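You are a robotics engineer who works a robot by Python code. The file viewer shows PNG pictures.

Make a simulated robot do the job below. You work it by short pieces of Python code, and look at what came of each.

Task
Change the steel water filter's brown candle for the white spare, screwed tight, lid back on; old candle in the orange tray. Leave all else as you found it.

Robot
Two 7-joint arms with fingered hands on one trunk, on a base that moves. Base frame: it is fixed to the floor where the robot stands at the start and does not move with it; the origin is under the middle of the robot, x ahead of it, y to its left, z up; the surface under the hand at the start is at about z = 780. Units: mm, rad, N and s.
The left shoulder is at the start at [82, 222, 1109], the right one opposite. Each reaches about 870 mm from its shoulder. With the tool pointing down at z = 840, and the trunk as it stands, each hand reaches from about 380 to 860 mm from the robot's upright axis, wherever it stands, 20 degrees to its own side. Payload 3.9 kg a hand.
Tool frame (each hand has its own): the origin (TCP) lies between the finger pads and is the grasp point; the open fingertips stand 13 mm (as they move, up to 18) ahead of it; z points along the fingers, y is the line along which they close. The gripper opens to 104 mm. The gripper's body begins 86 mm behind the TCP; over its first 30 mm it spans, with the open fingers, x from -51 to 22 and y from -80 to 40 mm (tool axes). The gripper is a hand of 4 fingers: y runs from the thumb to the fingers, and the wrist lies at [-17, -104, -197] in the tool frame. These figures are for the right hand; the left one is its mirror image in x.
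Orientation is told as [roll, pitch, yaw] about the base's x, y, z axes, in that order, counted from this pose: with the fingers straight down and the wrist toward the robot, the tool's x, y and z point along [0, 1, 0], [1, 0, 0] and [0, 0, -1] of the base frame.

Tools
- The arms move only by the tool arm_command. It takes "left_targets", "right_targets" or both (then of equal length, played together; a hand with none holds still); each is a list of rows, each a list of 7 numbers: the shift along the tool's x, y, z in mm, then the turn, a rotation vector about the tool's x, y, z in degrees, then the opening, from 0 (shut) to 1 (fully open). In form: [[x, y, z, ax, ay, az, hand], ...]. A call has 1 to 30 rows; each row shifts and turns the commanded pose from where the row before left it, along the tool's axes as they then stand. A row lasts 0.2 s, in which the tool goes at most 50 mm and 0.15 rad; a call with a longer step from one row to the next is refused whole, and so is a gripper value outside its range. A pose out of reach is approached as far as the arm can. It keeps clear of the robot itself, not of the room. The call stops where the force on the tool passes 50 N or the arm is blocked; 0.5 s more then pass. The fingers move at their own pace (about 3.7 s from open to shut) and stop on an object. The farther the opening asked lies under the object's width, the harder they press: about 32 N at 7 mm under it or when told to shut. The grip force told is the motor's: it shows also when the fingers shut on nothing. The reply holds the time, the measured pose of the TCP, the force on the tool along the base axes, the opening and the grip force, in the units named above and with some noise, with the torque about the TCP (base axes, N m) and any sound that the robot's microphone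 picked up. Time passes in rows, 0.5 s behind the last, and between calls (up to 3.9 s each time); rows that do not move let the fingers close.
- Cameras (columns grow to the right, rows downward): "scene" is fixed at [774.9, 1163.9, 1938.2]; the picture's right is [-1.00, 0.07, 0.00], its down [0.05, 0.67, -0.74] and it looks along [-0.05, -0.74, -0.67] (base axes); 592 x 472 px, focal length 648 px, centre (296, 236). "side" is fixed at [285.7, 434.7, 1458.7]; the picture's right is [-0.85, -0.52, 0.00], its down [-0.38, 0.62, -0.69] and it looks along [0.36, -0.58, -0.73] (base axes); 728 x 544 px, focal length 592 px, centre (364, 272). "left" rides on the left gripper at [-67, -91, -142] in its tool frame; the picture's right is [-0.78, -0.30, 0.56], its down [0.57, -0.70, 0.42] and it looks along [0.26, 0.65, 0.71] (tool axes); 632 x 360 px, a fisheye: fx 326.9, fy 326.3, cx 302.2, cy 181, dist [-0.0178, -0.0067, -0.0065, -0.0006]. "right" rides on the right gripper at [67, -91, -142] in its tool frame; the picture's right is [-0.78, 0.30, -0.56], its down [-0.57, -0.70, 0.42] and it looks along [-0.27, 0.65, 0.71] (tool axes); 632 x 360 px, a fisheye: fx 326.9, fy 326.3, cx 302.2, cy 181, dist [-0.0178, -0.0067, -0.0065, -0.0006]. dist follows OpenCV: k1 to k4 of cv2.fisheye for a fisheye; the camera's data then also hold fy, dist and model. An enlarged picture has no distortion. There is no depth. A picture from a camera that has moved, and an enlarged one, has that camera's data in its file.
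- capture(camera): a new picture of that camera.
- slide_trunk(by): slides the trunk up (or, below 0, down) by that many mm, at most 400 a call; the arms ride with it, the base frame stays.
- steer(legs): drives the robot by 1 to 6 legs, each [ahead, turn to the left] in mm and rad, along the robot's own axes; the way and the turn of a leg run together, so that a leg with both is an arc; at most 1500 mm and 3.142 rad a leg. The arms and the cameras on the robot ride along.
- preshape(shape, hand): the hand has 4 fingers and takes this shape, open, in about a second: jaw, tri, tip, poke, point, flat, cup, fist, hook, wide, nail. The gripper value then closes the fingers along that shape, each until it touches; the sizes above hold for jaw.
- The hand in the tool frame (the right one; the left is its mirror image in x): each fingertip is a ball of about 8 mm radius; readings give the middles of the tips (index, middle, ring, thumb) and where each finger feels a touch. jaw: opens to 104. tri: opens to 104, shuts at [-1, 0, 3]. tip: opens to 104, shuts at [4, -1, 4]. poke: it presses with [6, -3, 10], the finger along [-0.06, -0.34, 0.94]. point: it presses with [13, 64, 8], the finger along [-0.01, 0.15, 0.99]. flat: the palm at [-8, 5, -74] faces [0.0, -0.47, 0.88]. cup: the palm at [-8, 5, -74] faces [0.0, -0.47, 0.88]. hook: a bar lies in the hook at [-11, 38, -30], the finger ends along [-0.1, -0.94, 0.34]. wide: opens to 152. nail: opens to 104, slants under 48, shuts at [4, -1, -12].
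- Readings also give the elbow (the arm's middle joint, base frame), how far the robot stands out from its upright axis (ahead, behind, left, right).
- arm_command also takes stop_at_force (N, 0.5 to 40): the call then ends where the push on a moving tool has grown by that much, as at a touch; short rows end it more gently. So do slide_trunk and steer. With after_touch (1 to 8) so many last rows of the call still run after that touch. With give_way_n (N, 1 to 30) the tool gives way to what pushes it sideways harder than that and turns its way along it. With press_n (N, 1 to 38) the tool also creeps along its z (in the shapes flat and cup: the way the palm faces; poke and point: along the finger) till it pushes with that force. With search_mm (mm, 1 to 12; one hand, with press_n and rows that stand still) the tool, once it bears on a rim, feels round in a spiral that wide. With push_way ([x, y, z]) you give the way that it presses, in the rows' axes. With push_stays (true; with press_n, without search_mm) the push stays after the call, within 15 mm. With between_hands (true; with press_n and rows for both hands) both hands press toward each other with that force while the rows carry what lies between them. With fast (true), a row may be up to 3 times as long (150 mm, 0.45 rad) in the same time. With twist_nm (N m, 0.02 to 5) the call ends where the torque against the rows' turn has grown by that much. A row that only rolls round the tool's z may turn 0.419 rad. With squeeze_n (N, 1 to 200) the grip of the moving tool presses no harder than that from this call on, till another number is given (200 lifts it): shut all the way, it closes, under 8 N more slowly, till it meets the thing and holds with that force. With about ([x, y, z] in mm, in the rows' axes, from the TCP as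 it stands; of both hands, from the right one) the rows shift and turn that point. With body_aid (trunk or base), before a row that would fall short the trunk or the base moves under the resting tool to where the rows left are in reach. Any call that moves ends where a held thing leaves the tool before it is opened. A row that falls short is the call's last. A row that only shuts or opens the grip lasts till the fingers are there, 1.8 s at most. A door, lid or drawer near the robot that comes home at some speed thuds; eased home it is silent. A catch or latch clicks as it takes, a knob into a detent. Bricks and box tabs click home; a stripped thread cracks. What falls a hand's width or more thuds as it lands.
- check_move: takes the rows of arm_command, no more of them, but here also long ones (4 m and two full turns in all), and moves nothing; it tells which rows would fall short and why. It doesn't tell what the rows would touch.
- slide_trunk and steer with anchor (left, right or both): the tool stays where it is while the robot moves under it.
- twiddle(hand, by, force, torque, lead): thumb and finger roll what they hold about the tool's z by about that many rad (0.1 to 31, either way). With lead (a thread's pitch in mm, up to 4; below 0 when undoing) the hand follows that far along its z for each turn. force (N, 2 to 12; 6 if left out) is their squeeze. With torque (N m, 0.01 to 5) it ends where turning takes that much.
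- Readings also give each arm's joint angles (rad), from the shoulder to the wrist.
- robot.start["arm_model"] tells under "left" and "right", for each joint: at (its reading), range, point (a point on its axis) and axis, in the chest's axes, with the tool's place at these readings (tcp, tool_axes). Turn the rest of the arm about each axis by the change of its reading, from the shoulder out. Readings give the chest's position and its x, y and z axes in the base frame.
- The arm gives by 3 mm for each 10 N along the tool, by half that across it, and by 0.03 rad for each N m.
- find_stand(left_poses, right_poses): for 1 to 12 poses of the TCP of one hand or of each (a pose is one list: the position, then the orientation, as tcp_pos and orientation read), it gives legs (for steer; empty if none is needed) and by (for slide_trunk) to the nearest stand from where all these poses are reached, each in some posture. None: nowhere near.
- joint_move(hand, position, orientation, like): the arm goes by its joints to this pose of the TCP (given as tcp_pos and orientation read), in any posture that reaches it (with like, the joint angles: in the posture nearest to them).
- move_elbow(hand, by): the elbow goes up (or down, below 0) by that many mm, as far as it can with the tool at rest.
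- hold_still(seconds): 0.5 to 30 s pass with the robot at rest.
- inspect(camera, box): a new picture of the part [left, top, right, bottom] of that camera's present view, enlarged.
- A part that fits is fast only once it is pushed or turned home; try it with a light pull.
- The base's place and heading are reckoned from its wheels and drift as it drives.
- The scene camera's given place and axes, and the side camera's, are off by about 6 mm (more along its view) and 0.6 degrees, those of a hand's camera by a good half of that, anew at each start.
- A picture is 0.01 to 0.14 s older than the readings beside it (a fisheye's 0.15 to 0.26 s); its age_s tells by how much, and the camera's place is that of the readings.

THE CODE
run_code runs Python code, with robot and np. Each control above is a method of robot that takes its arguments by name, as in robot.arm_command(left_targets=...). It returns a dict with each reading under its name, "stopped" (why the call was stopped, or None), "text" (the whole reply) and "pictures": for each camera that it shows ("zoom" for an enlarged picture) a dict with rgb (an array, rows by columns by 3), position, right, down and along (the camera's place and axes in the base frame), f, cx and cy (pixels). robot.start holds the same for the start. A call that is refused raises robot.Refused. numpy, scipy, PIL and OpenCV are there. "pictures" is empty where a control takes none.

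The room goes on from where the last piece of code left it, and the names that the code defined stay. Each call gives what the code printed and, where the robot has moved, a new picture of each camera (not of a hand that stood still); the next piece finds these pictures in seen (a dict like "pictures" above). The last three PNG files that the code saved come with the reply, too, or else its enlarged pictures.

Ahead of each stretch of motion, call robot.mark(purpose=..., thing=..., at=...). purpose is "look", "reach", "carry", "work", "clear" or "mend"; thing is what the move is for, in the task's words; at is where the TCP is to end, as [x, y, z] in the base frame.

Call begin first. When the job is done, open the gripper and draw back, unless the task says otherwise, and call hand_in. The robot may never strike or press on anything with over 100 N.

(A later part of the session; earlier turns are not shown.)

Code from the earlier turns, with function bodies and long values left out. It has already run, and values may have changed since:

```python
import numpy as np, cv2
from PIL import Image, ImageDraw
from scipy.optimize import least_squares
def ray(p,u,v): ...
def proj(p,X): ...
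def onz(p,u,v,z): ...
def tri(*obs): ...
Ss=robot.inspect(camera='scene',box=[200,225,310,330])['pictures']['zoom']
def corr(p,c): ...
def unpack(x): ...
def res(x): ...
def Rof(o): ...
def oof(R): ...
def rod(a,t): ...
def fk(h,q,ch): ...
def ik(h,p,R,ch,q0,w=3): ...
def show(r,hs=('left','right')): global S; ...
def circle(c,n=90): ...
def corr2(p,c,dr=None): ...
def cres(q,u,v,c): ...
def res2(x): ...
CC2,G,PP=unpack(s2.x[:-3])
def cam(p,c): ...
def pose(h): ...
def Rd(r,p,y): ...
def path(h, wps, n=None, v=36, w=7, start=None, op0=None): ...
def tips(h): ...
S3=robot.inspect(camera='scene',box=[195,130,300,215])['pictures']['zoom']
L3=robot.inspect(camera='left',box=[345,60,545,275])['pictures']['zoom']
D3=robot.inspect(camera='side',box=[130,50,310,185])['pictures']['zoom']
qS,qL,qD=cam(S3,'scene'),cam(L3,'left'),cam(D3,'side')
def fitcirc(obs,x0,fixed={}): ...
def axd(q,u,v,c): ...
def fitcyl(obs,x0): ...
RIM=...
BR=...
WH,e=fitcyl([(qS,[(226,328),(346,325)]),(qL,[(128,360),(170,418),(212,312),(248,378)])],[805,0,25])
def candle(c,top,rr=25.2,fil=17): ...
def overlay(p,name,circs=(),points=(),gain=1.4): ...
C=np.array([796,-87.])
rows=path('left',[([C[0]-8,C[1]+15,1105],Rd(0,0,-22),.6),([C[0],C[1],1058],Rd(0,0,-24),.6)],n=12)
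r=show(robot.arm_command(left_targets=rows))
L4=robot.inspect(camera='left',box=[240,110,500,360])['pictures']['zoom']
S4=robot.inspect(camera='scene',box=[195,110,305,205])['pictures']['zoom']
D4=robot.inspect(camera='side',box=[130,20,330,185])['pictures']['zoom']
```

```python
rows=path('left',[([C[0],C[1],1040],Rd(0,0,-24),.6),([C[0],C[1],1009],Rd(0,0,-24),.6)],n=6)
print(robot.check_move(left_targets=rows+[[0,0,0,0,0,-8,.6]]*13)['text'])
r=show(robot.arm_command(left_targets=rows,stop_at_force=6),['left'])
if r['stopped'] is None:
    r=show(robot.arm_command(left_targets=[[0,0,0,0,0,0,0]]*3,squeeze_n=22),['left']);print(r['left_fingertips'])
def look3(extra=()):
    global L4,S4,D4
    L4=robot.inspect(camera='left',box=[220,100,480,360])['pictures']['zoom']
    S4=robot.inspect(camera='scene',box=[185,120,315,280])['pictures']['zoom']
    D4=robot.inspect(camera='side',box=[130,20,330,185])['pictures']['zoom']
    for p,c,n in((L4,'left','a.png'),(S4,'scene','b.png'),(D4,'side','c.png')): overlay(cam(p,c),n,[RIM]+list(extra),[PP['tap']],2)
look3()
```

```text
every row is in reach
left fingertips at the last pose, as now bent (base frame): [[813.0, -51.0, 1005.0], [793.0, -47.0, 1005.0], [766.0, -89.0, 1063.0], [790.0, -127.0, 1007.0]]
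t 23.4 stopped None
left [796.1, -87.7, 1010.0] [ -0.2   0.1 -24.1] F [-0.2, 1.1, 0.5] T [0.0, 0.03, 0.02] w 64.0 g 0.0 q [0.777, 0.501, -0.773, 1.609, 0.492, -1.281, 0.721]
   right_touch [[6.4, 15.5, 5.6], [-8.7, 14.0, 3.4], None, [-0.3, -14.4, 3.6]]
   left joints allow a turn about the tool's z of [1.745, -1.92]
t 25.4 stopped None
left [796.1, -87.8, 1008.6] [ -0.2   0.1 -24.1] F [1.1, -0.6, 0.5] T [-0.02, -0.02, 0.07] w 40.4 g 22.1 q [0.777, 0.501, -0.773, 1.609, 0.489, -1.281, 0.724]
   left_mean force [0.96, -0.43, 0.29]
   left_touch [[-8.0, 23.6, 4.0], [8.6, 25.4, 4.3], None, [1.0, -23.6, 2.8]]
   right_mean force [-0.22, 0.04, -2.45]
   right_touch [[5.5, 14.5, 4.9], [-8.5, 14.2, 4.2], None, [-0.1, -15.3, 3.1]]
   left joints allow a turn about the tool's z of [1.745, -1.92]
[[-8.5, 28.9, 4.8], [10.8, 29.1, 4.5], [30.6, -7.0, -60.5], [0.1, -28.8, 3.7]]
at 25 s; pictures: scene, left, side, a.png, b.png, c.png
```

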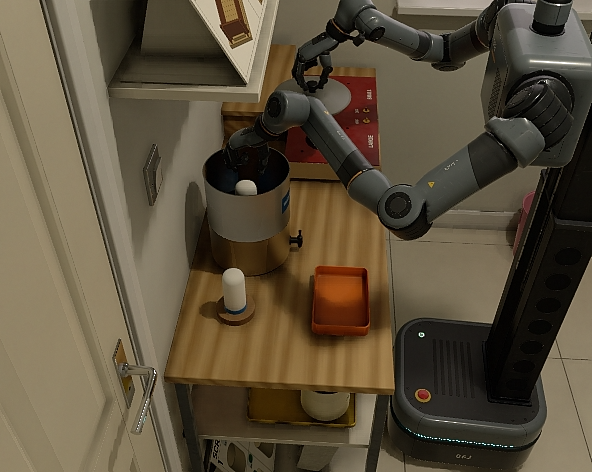

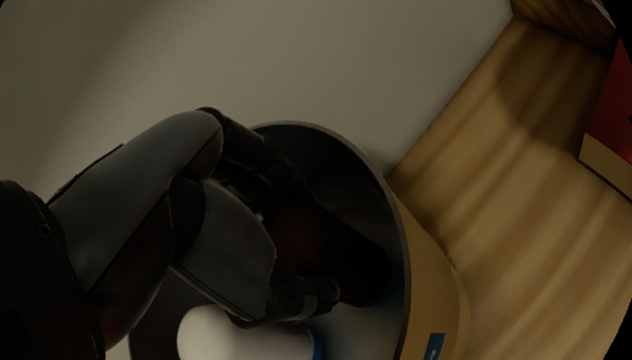

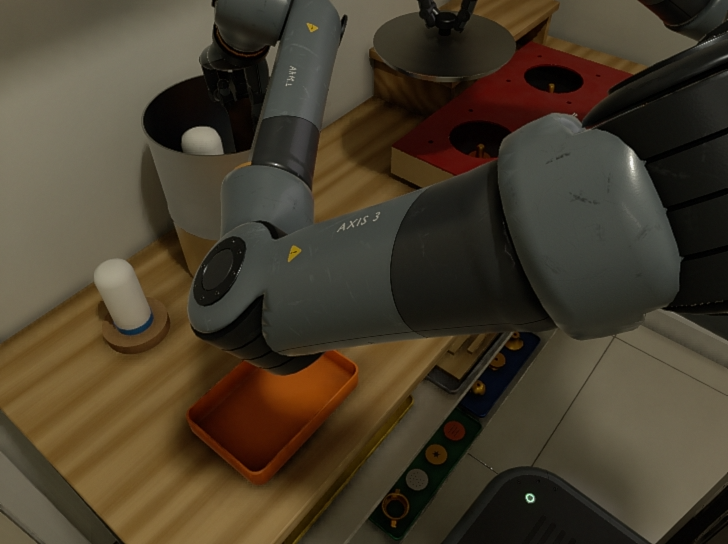

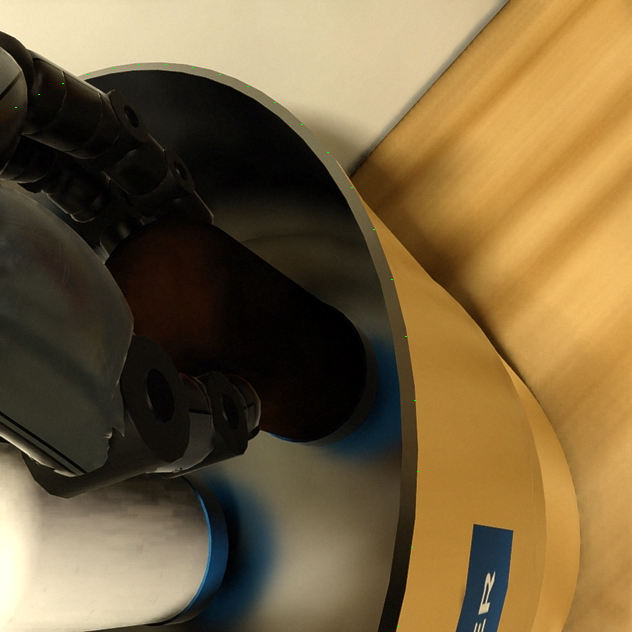

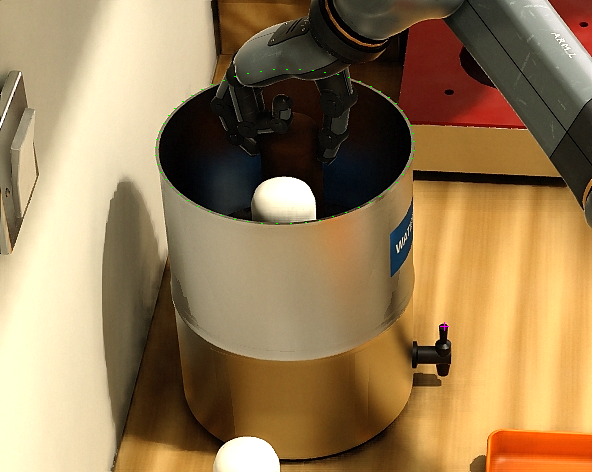

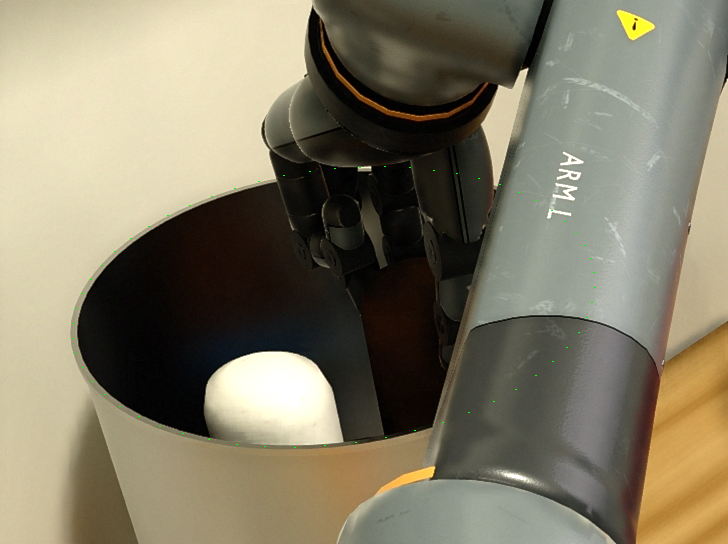

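```python
OLD_REF=seen['left']
robot.mark(purpose='work',thing="brown candle",at=[796,-87,1009])
rows=[[0,0,0,0,0,-a,0] for a in(2,3,4,5,5,5)]
r=show(robot.arm_command(left_targets=rows,twist_nm=1.2),['left']);print(r['left_fingertips'])
look3()
```

```text
t 27.1 stopped None
left [796.5, -88.1, 1010.1] [-0.2  0.1 -0.3] F [1.4, -1.6, -0.3] T [-0.05, 0.0, -0.1] w 38.6 g 21.9 q [0.794, 0.382, -0.789, 1.536, 0.26, -1.496, 1.11]
   left_touch [[-8.5, 22.8, 4.1], [9.1, 24.4, 3.8], None, [-0.8, -23.8, 2.9]]
   right_touch [[6.4, 15.0, 5.5], [-8.8, 13.7, 3.7], None, [-0.3, -15.8, 3.2]]
   left joints allow a turn about the tool's z of [2.094, -1.396]
[[-9.2, 28.0, 3.6], [10.8, 29.1, 4.5], [30.5, -3.9, -64.0], [-1.4, -29.9, 3.1]]
at 27 s; pictures: scene, left, side, a.png, b.png, c.png
```

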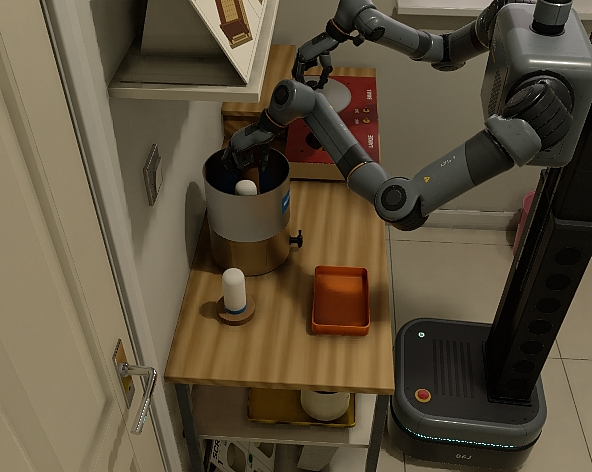

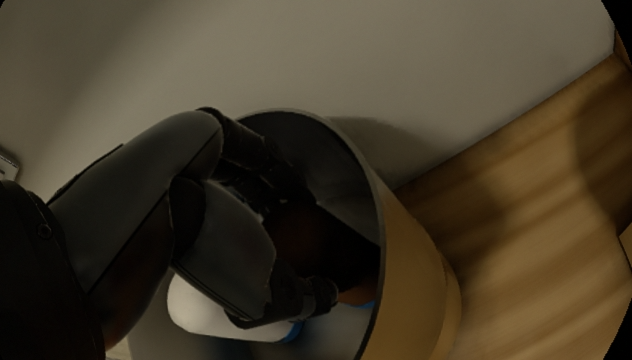

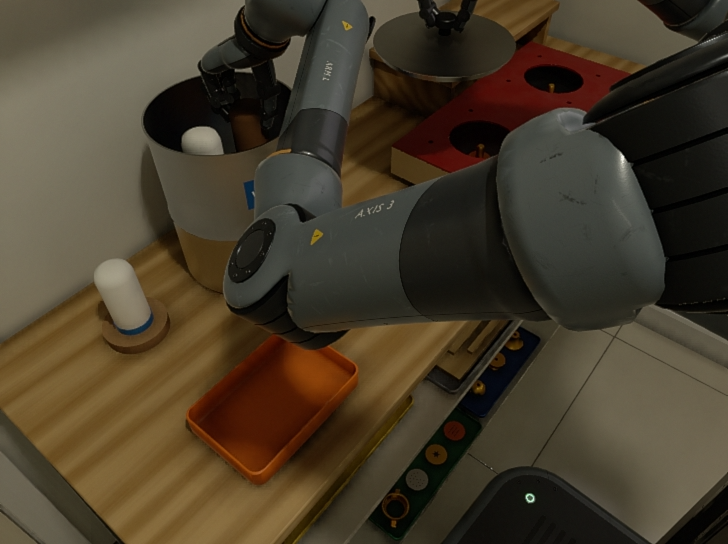

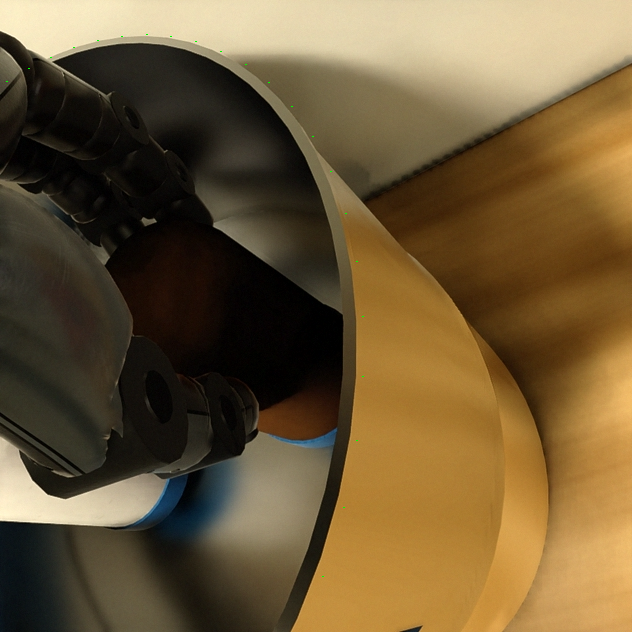

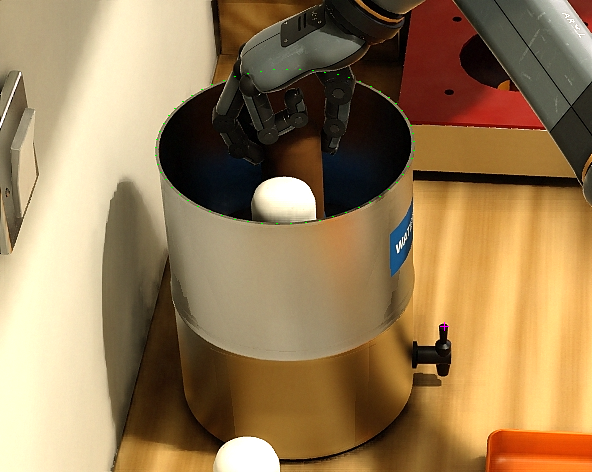

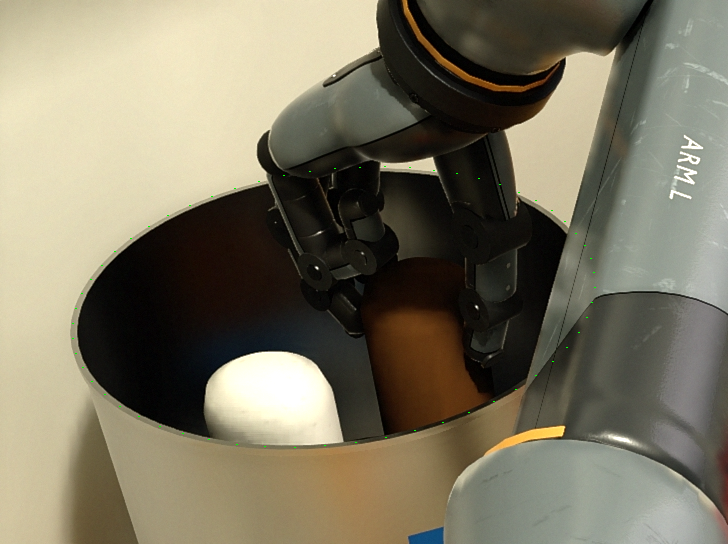

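```python
rows=[[0,0,-0.15,0,0,-a,0] for a in(4,8,10,10,10,8,4)]
r=show(robot.arm_command(left_targets=rows,twist_nm=0.6),['left']);print(r['left_fingertips'],r['chest position'])
look3()
```

```text
t 29.0 stopped None
left [798.2, -88.9, 1010.8] [-0.3  0.  54. ] F [1.8, -0.6, -0.1] T [-0.06, 0.02, -0.01] w 39.6 g 22.7 q [1.004, 0.089, -0.782, 1.056, 0.159, -1.922, 1.874]
   left_touch [[-7.8, 22.7, 4.3], [9.0, 24.3, 4.2], None, [-0.2, -24.1, 2.7]]
   right_touch [[6.2, 15.3, 5.5], [-9.5, 14.0, 4.0], None, [0.1, -15.5, 3.2]]
   left joints allow a turn about the tool's z of [2.967, -0.524]
[[-9.2, 28.0, 3.6], [10.8, 29.1, 4.5], [30.5, -3.9, -64.0], [-1.4, -29.9, 3.1]] [137.8, -15.7, 1297.4]
at 29 s; pictures: scene, left, side, a.png, b.png, c.png
```

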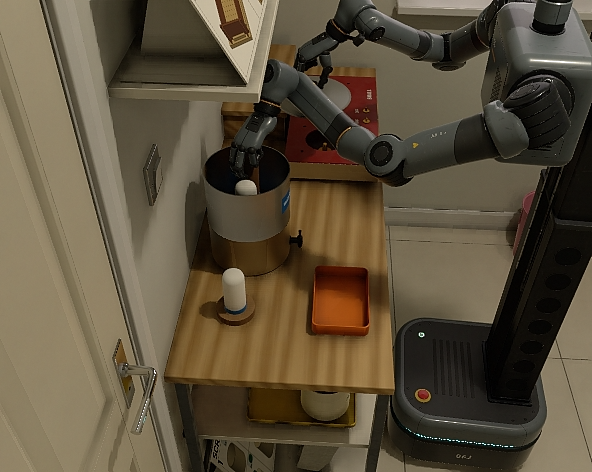

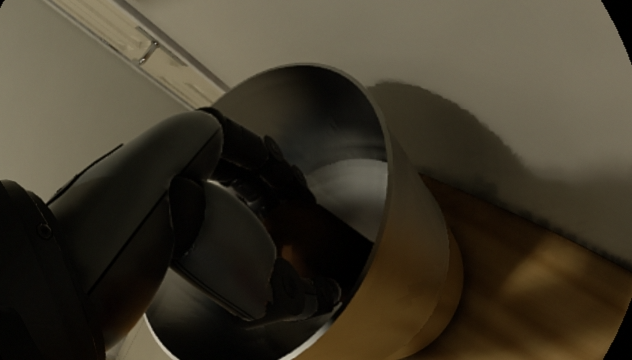

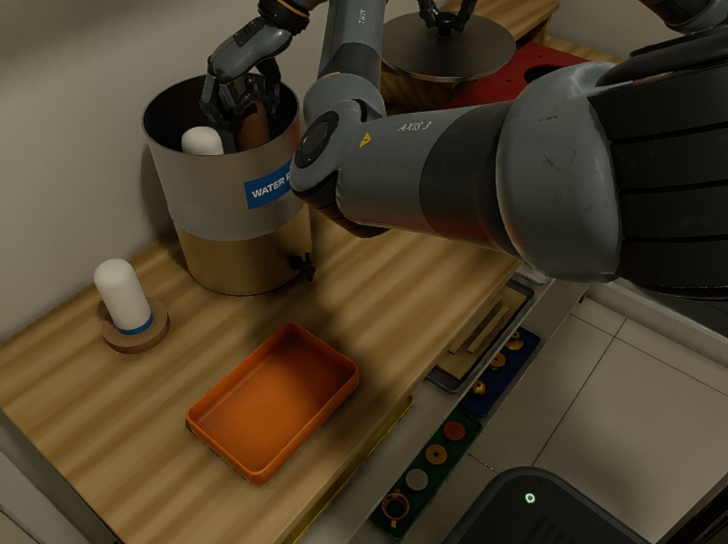

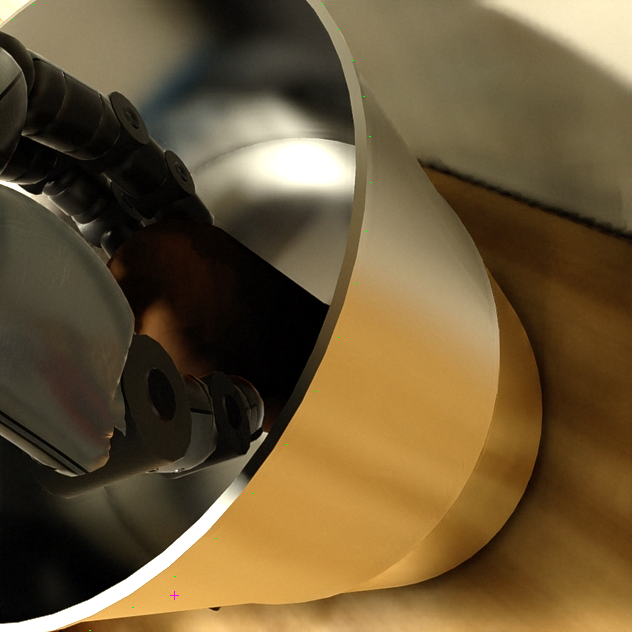

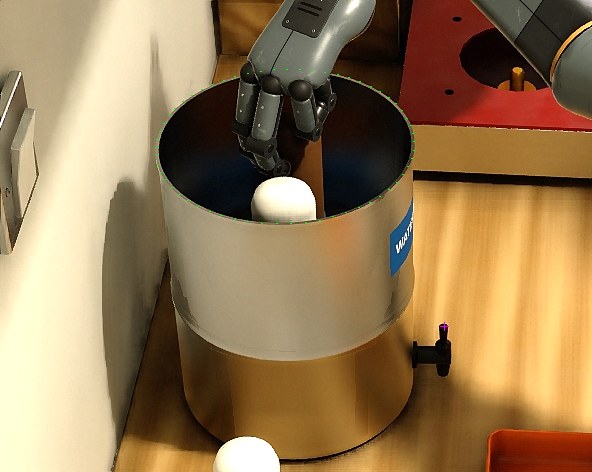

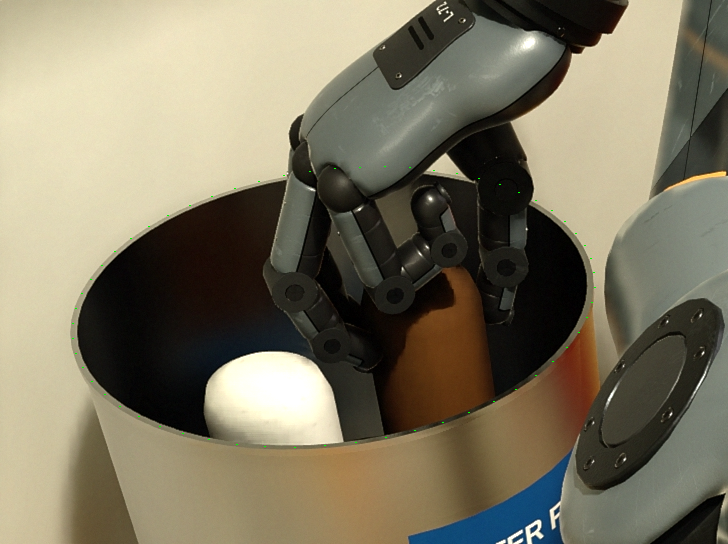

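```python
PROF=np.array([5,10,13,14,14,12,8,4.]);PROF/=PROF.sum()
def brief(r,h='left'):
    global S;S=r
    print('t',r['t'],r['stopped'],r[h+'_tcp_pos'],np.degrees(r[h+'_orientation']).round(1),'F',r.get(h+'_mean force',r[h+'_ft_force']),'T',r[h+'_torque'],'w',r[h+'_width'],'g',r[h+'_finger_force'],r.get(h+'_touch'),{k:v for k,v in r.items() if k not in robot.start and 'touch' not in k and 'mean' not in k and 'allow' not in k})
    return r
def back(ang,dz,op=.55):
    rows=[[0,0,0,0,0,0,op]]+[[0,0,dz*f,0,0,ang*f,op] for f in PROF]+[[0,0,0,0,0,0,op],[0,0,0,0,0,0,0]]
    return brief(robot.arm_command(left_targets=rows))
def undo(ang=80,up=3):
    rows=[[0,0,-up*f,0,0,-ang*f,0] for f in PROF]
    return brief(robot.arm_command(left_targets=rows,twist_nm=.6))
r=back(80,1.0)
if r['stopped'] is None: r=undo()
look3()
```

```text
t 33.4 None [795.8, -87.4, 1008.9] [ -0.1  -0.2 -25.9] F [0.44, -0.36, -0.01] T [0.02, -0.01, -0.02] w 40.3 g 21.9 [[-7.7, 24.9, 4.0], [9.4, 24.1, 4.0], None, [-0.6, -22.8, 3.0]] {}
t 35.4 None [799.1, -88.1, 1009.5] [ 0.3  0.2 54.1] F [0.9, -2.6, -3.3] T [-0.05, 0.0, -0.01] w 39.0 g 21.7 [[-6.7, 24.2, 4.0], [8.2, 22.1, 4.1], None, [0.3, -23.4, 2.7]] {}
at 35 s; pictures: scene, side, a.png, b.png, c.png
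```

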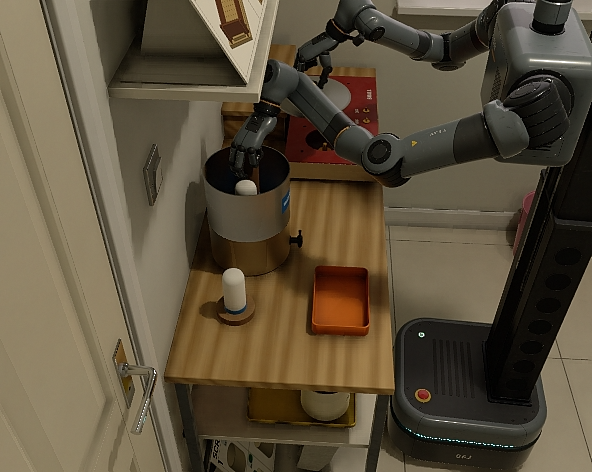

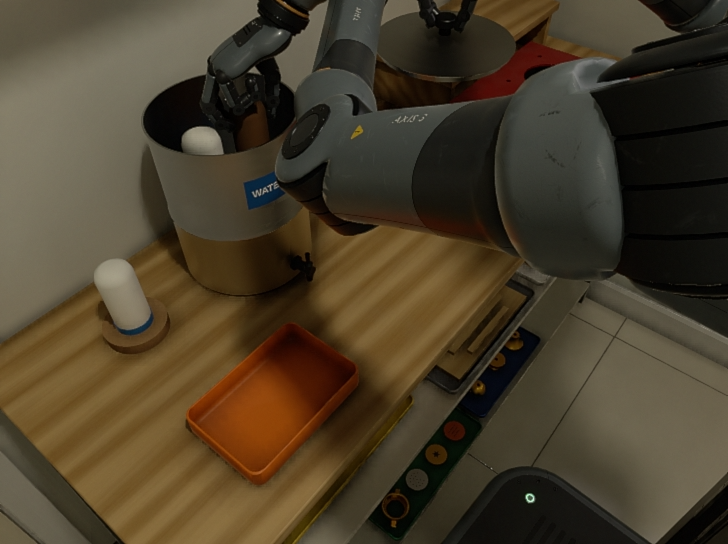

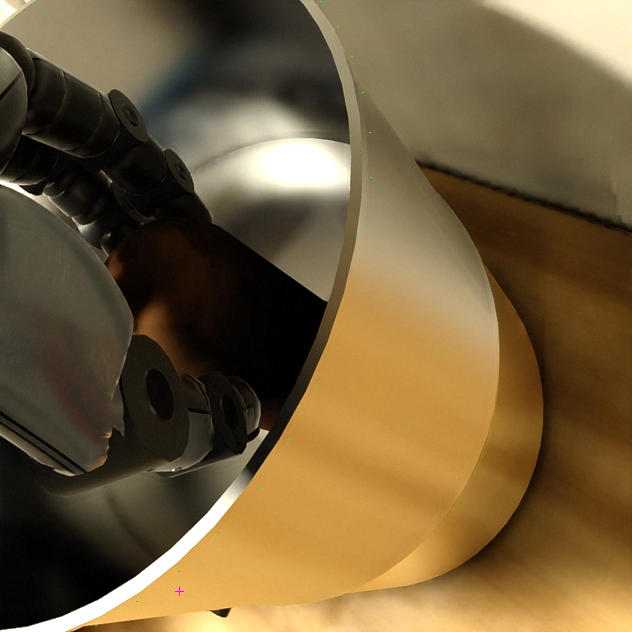

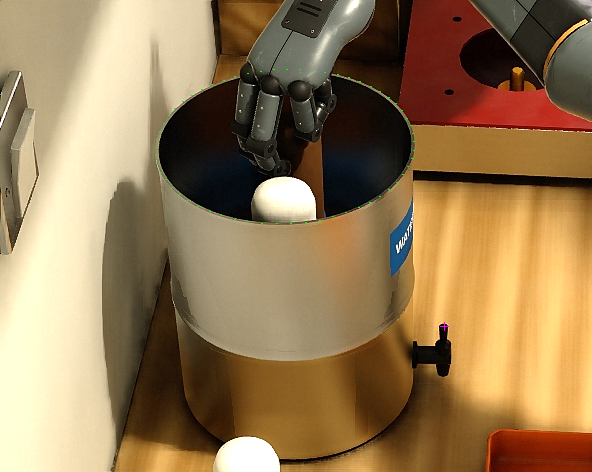

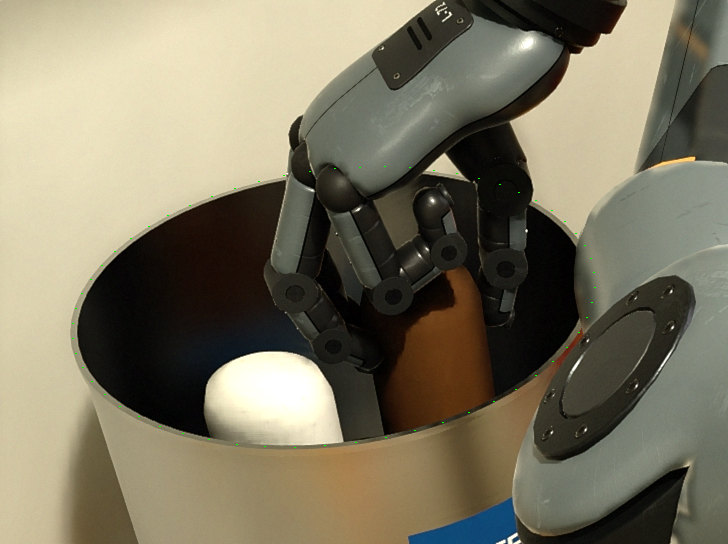

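```python
turned=158;dz=2.3
for i in range(3):
    r=back(80,dz)
    if r['stopped']:break
    r=undo(80,5);turned+=80;dz=4.4
    print(turned,r['left_elbow'],r['left_joint angles'])
    if r['stopped'] or r['left_ft_force'][2]>-3.8:break
look3()
```

```text
t 39.9 None [796.7, -89.1, 1010.9] [ -0.2   0.1 -26. ] F [0.32, -0.33, 0.18] T [0.01, -0.02, 0.04] w 39.7 g 21.9 [[-8.5, 24.0, 4.5], [9.5, 23.4, 4.6], None, [0.6, -23.9, 3.6]] {}
t 42.0 None [798.1, -87.9, 1011.6] [ 0.2  0.2 54. ] F [2.7, -3.9, -7.5] T [-0.03, 0.01, -0.03] w 38.4 g 21.8 [[-8.4, 23.1, 4.2], [9.4, 22.5, 4.2], None, [0.2, -25.4, 3.2]] {}
238 [517.7, 118.3, 1173.9] [1.07, 0.188, -0.935, 1.115, 0.377, -1.923, 1.976]
t 47.7 None [797.1, -86.7, 1011.2] [ -0.3  -0.3 -26. ] F [0.77, -0.71, -0.09] T [0.0, 0.0, 0.01] w 39.1 g 21.7 [[-7.3, 24.1, 3.6], [9.2, 24.6, 3.5], None, [-0.6, -23.9, 2.9]] {}
t 49.8 None [797.7, -87.7, 1011.3] [ 0.   0.1 54. ] F [1.7, -2.0, -7.7] T [-0.05, 0.02, -0.02] w 37.5 g 21.4 [[-7.8, 24.5, 3.6], [8.2, 23.3, 4.3], None, [-0.7, -23.9, 2.8]] {}
318 [520.2, 122.4, 1178.2] [1.082, 0.202, -0.963, 1.122, 0.408, -1.922, 1.993]
t 55.6 None [798.9, -86.6, 1010.4] [ -0.2  -0.2 -26. ] F [0.32, -0.37, -0.07] T [0.01, 0.03, -0.01] w 38.5 g 21.8 [[-8.5, 23.5, 4.0], [10.7, 22.0, 4.4], None, [-0.4, -25.3, 2.6]] {}
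t 57.6 None [797.3, -87.6, 1010.3] [ 0.2  0.  54. ] F [3.1, -0.4, -6.3] T [0.06, -0.05, -0.04] w 36.8 g 22.5 [[-8.1, 23.2, 4.1], [9.1, 22.0, 4.3], None, [-0.4, -24.6, 3.2]] {}
398 [520.9, 124.1, 1182.4] [1.091, 0.218, -0.986, 1.133, 0.44, -1.92, 2.009]
at 58 s; pictures: scene, side, a.png, b.png, c.png
```

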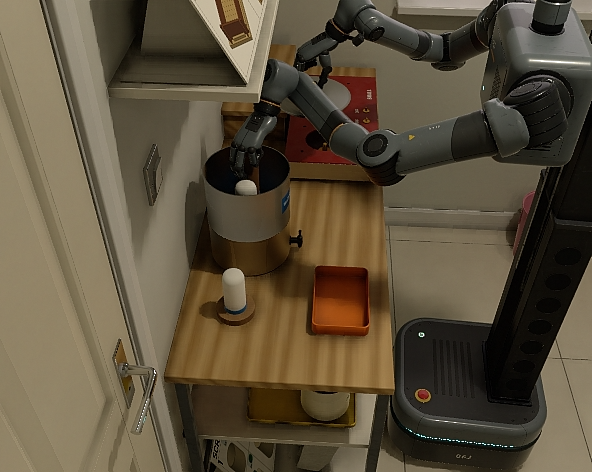

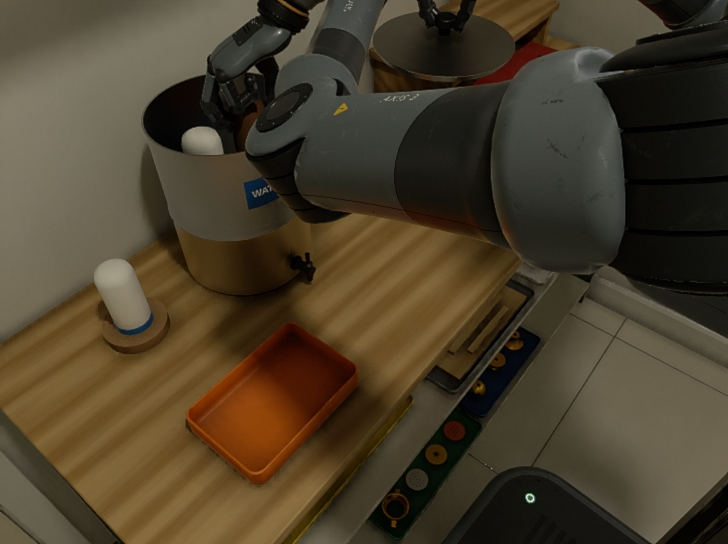

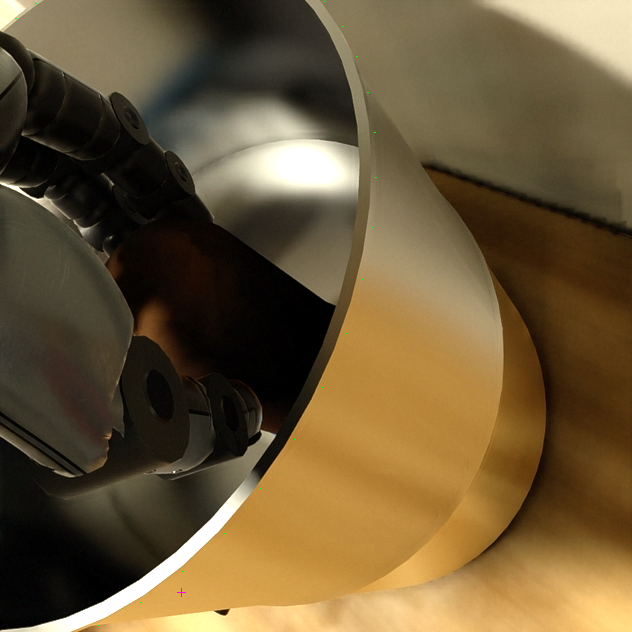

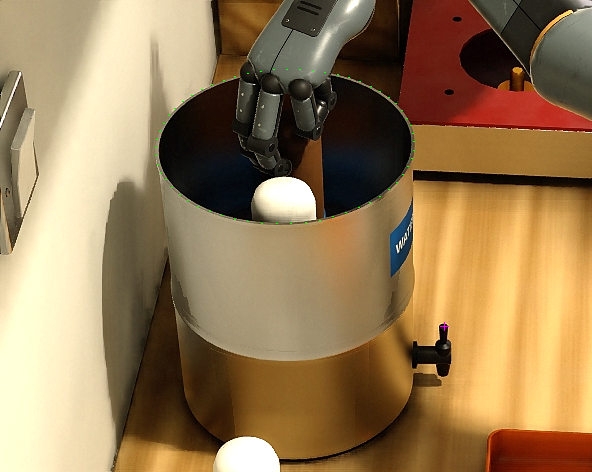

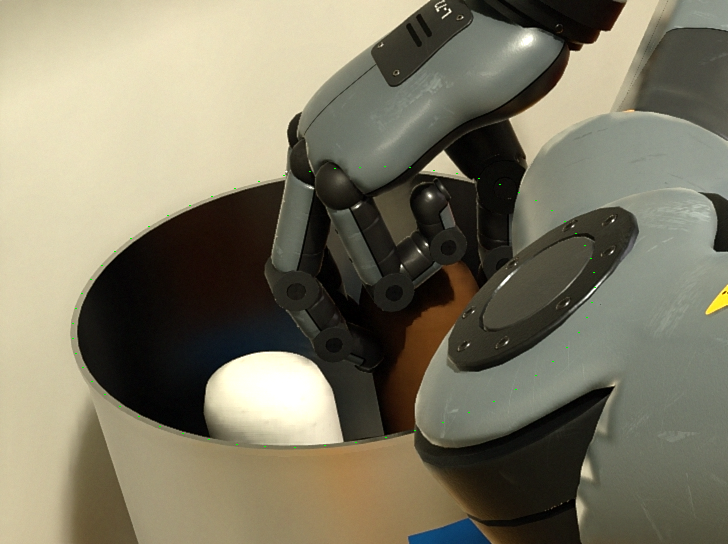

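```python
for i in range(3):
    r=back(80,dz)
    if r['stopped']:break
    r=undo(80,5);turned+=80;dz=4.4
    print(turned,r['left_elbow'],r['left_joint angles'],r['left_fingertips'])
    if r['stopped'] or r['left_ft_force'][2]>-3.8:break
look3()
```

```text
t 63.4 None [797.2, -88.0, 1009.9] [ -0.1  -0.2 -26.2] F [0.18, -0.34, 0.01] T [-0.02, 0.01, 0.01] w 39.3 g 21.3 [[-7.8, 23.2, 4.4], [8.5, 23.5, 3.8], None, [0.8, -23.1, 2.6]] {}
t 65.5 None [797.0, -87.0, 1012.8] [ 0.3  0.3 54.2] F [1.9, -1.0, -9.2] T [0.06, 0.0, -0.01] w 37.5 g 21.7 [[-8.2, 23.4, 4.2], [8.8, 23.8, 3.7], None, [-1.1, -25.5, 2.6]] {}
478 [519.4, 122.5, 1180.7] [1.093, 0.215, -0.979, 1.131, 0.438, -1.925, 2.005] [[-8.9, 27.5, 4.0], [10.7, 28.3, 3.9], [30.2, -3.3, -64.5], [-0.9, -29.9, 2.8]]
t 71.5 None [796.6, -86.9, 1012.3] [  0.1  -0.2 -26.1] F [0.5, -0.43, 0.1] T [0.01, -0.03, -0.02] w 39.0 g 22.5 [[-7.6, 24.4, 3.8], [9.3, 23.1, 5.0], None, [0.0, -24.0, 3.4]] {}
t 73.3 None [797.9, -87.5, 1013.6] [ 0.3  0.4 53.7] F [2.2, -2.3, -9.7] T [0.06, -0.04, 0.01] w 38.1 g 21.7 [[-6.5, 23.3, 4.0], [8.8, 23.1, 3.7], None, [-0.5, -25.4, 3.1]] {}
558 [519.9, 124.8, 1179.0] [1.087, 0.215, -0.97, 1.134, 0.429, -1.923, 1.995] [[-8.5, 27.8, 3.8], [10.7, 27.3, 4.0], [30.4, -4.5, -64.4], [-0.1, -30.5, 2.9]]
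t 79.1 None [797.8, -87.7, 1011.9] [ -0.1  -0.1 -26.2] F [0.59, -0.25, 0.15] T [-0.01, -0.02, 0.03] w 39.9 g 22.0 [[-8.4, 24.0, 3.9], [9.0, 24.2, 4.7], None, [1.1, -24.3, 2.5]] {}
t 81.3 None [797.2, -87.2, 1013.0] [ 0.2  0.2 54. ] F [1.8, -2.8, -6.8] T [0.05, -0.03, -0.03] w 37.9 g 21.9 [[-8.1, 22.7, 4.1], [8.9, 23.0, 4.4], None, [1.2, -25.4, 3.0]] {}
638 [517.4, 124.6, 1178.8] [1.089, 0.211, -0.97, 1.127, 0.428, -1.923, 1.997] [[-9.3, 28.3, 4.3], [11.1, 28.6, 4.5], [30.7, -4.6, -64.2], [-0.4, -30.9, 2.7]]
at 81 s; pictures: scene, side, a.png, b.png, c.png
```

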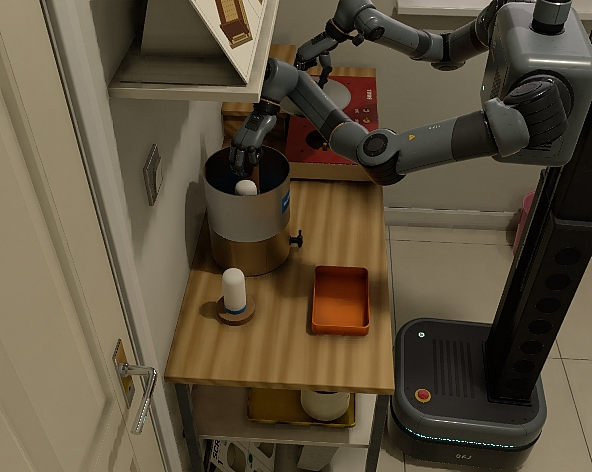

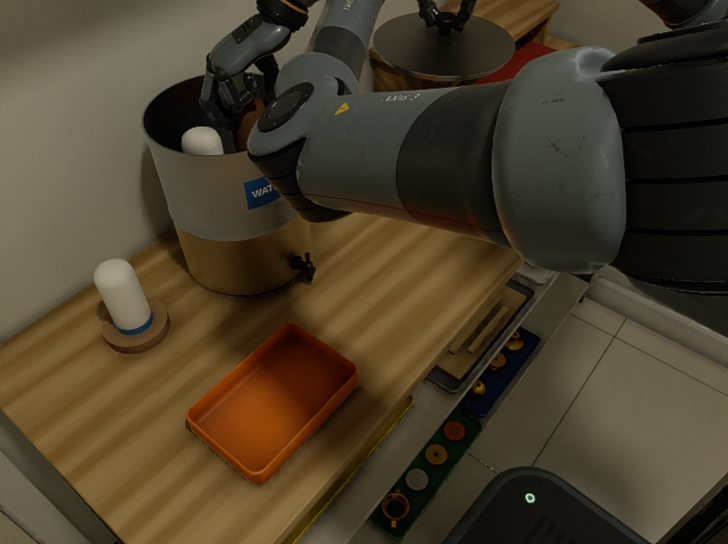

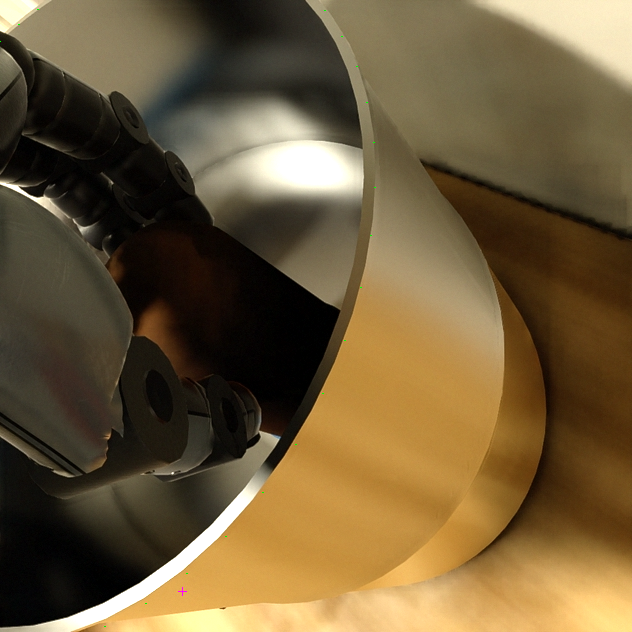

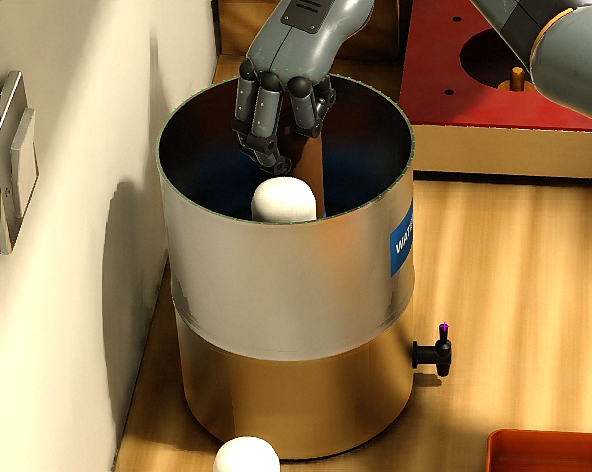

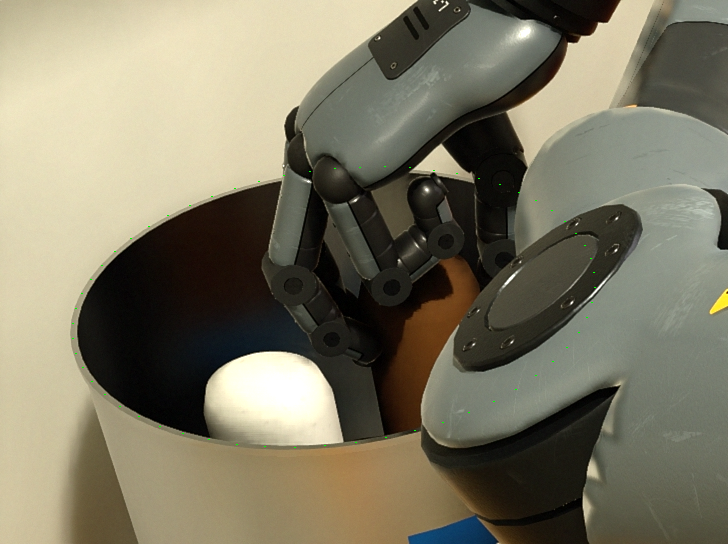

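```python
for i in range(2):
    r=back(80,dz)
    if r['stopped']:break
    LB=robot.inspect(camera='left',box=[270,190,420,330])['pictures']['zoom']
    r=undo(80,5);turned+=80;dz=4.3
    print(turned,r['left_elbow'],r['left_joint angles'],r['left_fingertips'])
    if r['stopped'] or r['left_ft_force'][2]>-3.8:break
look3()
Image.fromarray((255*(LB['rgb']/255.)**.5).astype(np.uint8)).save('d.png')
```

```text
t 87.2 None [797.8, -87.9, 1012.4] [ -0.1   0.2 -26.1] F [0.94, -0.17, 0.21] T [0.0, 0.02, 0.03] w 38.8 g 22.7 [[-6.9, 23.8, 4.5], [9.9, 22.0, 4.5], None, [0.3, -25.2, 2.6]] {}
t 89.2 None [797.6, -87.5, 1014.0] [ 0.2  0.2 53.9] F [-2.0, 1.9, -7.7] T [0.01, 0.01, 0.01] w 37.7 g 22.5 [[-6.8, 22.9, 4.2], [9.3, 21.9, 3.8], None, [1.2, -25.6, 3.7]] {}
718 [520.3, 124.8, 1180.4] [1.091, 0.209, -0.969, 1.124, 0.426, -1.92, 1.993] [[-9.3, 28.3, 4.3], [11.0, 26.7, 4.8], [29.7, -3.9, -64.6], [1.3, -31.0, 2.9]]
t 94.6 None [796.1, -86.6, 1013.1] [ -0.1  -0.1 -26.4] F [0.57, -0.47, -0.11] T [-0.02, 0.0, -0.05] w 40.1 g 22.4 [[-8.8, 23.7, 3.8], [9.6, 23.0, 3.4], None, [0.0, -25.3, 3.0]] {}
t 96.6 None [797.3, -87.4, 1015.1] [ 0.3  0.1 53.9] F [-0.3, -0.4, -8.3] T [0.03, -0.05, -0.08] w 37.8 g 22.4 [[-8.8, 23.5, 4.1], [9.7, 22.1, 3.6], None, [-1.0, -25.3, 3.2]] {}
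798 [517.9, 122.3, 1177.8] [1.087, 0.206, -0.965, 1.122, 0.415, -1.923, 1.99] [[-9.3, 28.3, 4.3], [10.8, 27.4, 4.0], [29.9, -4.4, -64.6], [0.0, -31.0, 2.7]]
at 97 s; pictures: scene, side, b.png, c.png, d.png
```

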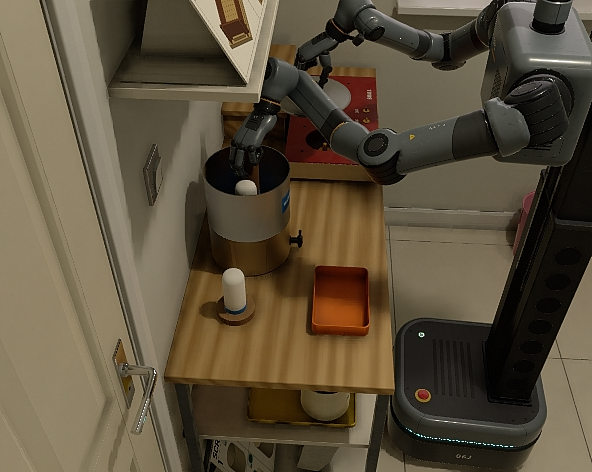

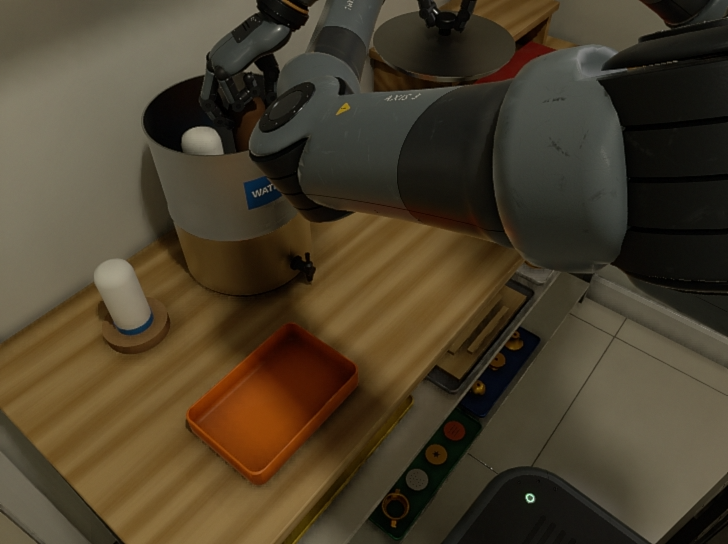

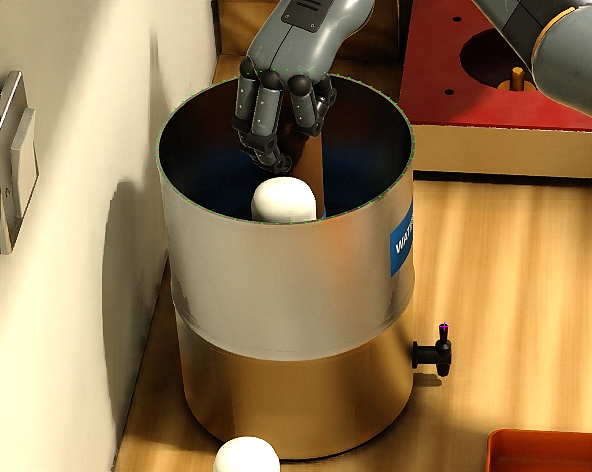

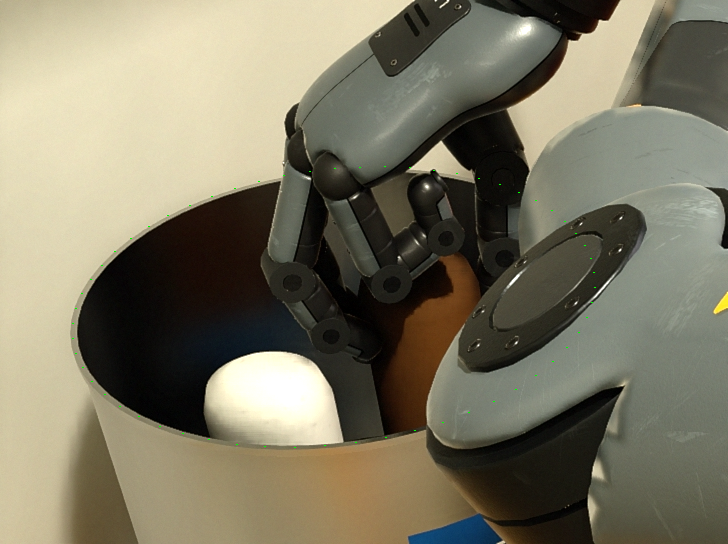

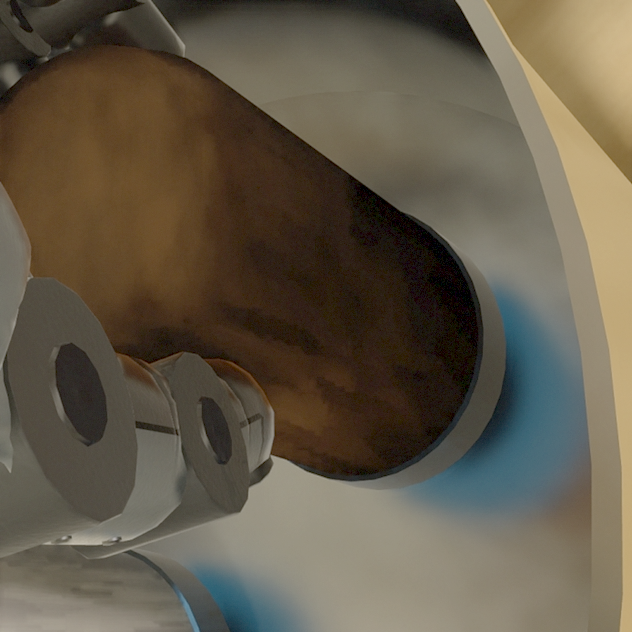

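```python
for i in range(4):
    r=back(80,dz)
    if r['stopped']:break
    LB=robot.inspect(camera='left',box=[270,190,420,330])['pictures']['zoom']
    r=undo(80,5);turned+=80;dz=4.3
    print(turned,r['left_elbow'],r['left_joint angles'],r['left_fingertips'])
    if r['stopped'] or r['left_ft_force'][2]>-3.8:break
look3()
Image.fromarray((255*(LB['rgb']/255.)**.5).astype(np.uint8)).save('d.png')
```

```text
t 102.7 None [797.0, -86.6, 1013.4] [ -0.2  -0.2 -26.1] F [0.75, 0.06, 0.04] T [-0.06, -0.03, 0.0] w 38.2 g 22.0 [[-8.3, 24.1, 4.1], [9.4, 23.3, 3.9], None, [0.9, -23.9, 2.9]] {}
t 104.6 None [797.4, -88.9, 1014.4] [ 0.1  0.  53.8] F [0.3, -0.7, -6.0] T [0.12, -0.07, 0.0] w 37.1 g 22.0 [[-8.2, 23.6, 4.6], [9.8, 23.5, 3.6], None, [0.9, -24.3, 2.8]] {}
878 [521.5, 121.0, 1182.3] [1.1, 0.22, -0.99, 1.136, 0.447, -1.92, 2.004] [[-9.3, 28.3, 4.3], [10.2, 27.3, 3.6], [31.0, -5.2, -64.5], [1.6, -30.7, 2.5]]
t 110.0 None [796.1, -87.9, 1015.6] [ -0.2  -0.2 -26.1] F [0.4, -0.28, 0.25] T [-0.04, 0.02, -0.04] w 39.6 g 22.1 [[-7.4, 25.7, 4.2], [9.7, 23.5, 4.3], None, [-0.7, -24.5, 3.8]] {}
t 112.0 None [797.3, -88.0, 1017.3] [ 0.2  0.2 54.1] F [3.3, -1.2, -5.4] T [-0.01, -0.01, 0.0] w 38.6 g 21.8 [[-7.4, 24.3, 3.9], [9.7, 22.8, 4.5], None, [-1.4, -23.7, 2.8]] {}
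958 [522.7, 124.4, 1185.6] [1.096, 0.215, -0.979, 1.131, 0.44, -1.927, 2.007] [[-9.5, 28.1, 3.8], [11.2, 28.3, 3.5], [30.6, -4.6, -64.2], [-0.7, -30.4, 3.6]]
t 116.8 None [797.0, -87.9, 1017.0] [ -0.2  -0.2 -26.1] F [0.68, -0.42, -0.25] T [0.02, 0.03, 0.0] w 38.3 g 15.8 [[-8.6, 22.7, 3.8], [9.7, 24.3, 4.5], None, [0.9, -23.8, 2.8]] {}
t 118.8 None [798.7, -87.6, 1016.9] [ 0.2  0.1 54. ] F [4.7, -1.6, -5.2] T [-0.02, -0.03, -0.01] w 37.1 g 22.0 [[-8.2, 22.9, 3.6], [9.0, 22.8, 3.6], None, [0.3, -24.9, 3.4]] {}
1038 [518.8, 122.2, 1180.1] [1.086, 0.206, -0.96, 1.127, 0.414, -1.929, 1.991] [[-8.6, 28.3, 4.1], [11.2, 28.3, 3.5], [30.1, -4.2, -63.9], [0.0, -30.1, 3.1]]
t 123.8 None [797.1, -86.7, 1015.7] [ -0.1  -0.1 -26.2] F [0.37, -0.35, -0.11] T [0.01, 0.03, 0.02] w 40.4 g 22.0 [[-6.8, 25.8, 4.0], [10.0, 23.9, 4.1], None, [0.6, -22.6, 2.7]] {}
t 125.9 None [795.9, -86.7, 1020.0] [ 0.2  0.4 54. ] F [0.0, 0.1, -1.8] T [0.03, -0.01, -0.03] w 39.3 g 22.3 [[-6.9, 24.1, 3.6], [8.9, 24.2, 4.7], None, [0.2, -24.0, 3.4]] {}
1118 [519.0, 123.2, 1185.2] [1.1, 0.216, -0.979, 1.133, 0.445, -1.927, 2.005] [[-8.6, 28.5, 3.4], [11.0, 27.9, 4.3], [30.3, -5.3, -63.2], [-0.1, -29.1, 3.5]]
at 126 s; pictures: scene, left, side, b.png, c.png, d.png
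```

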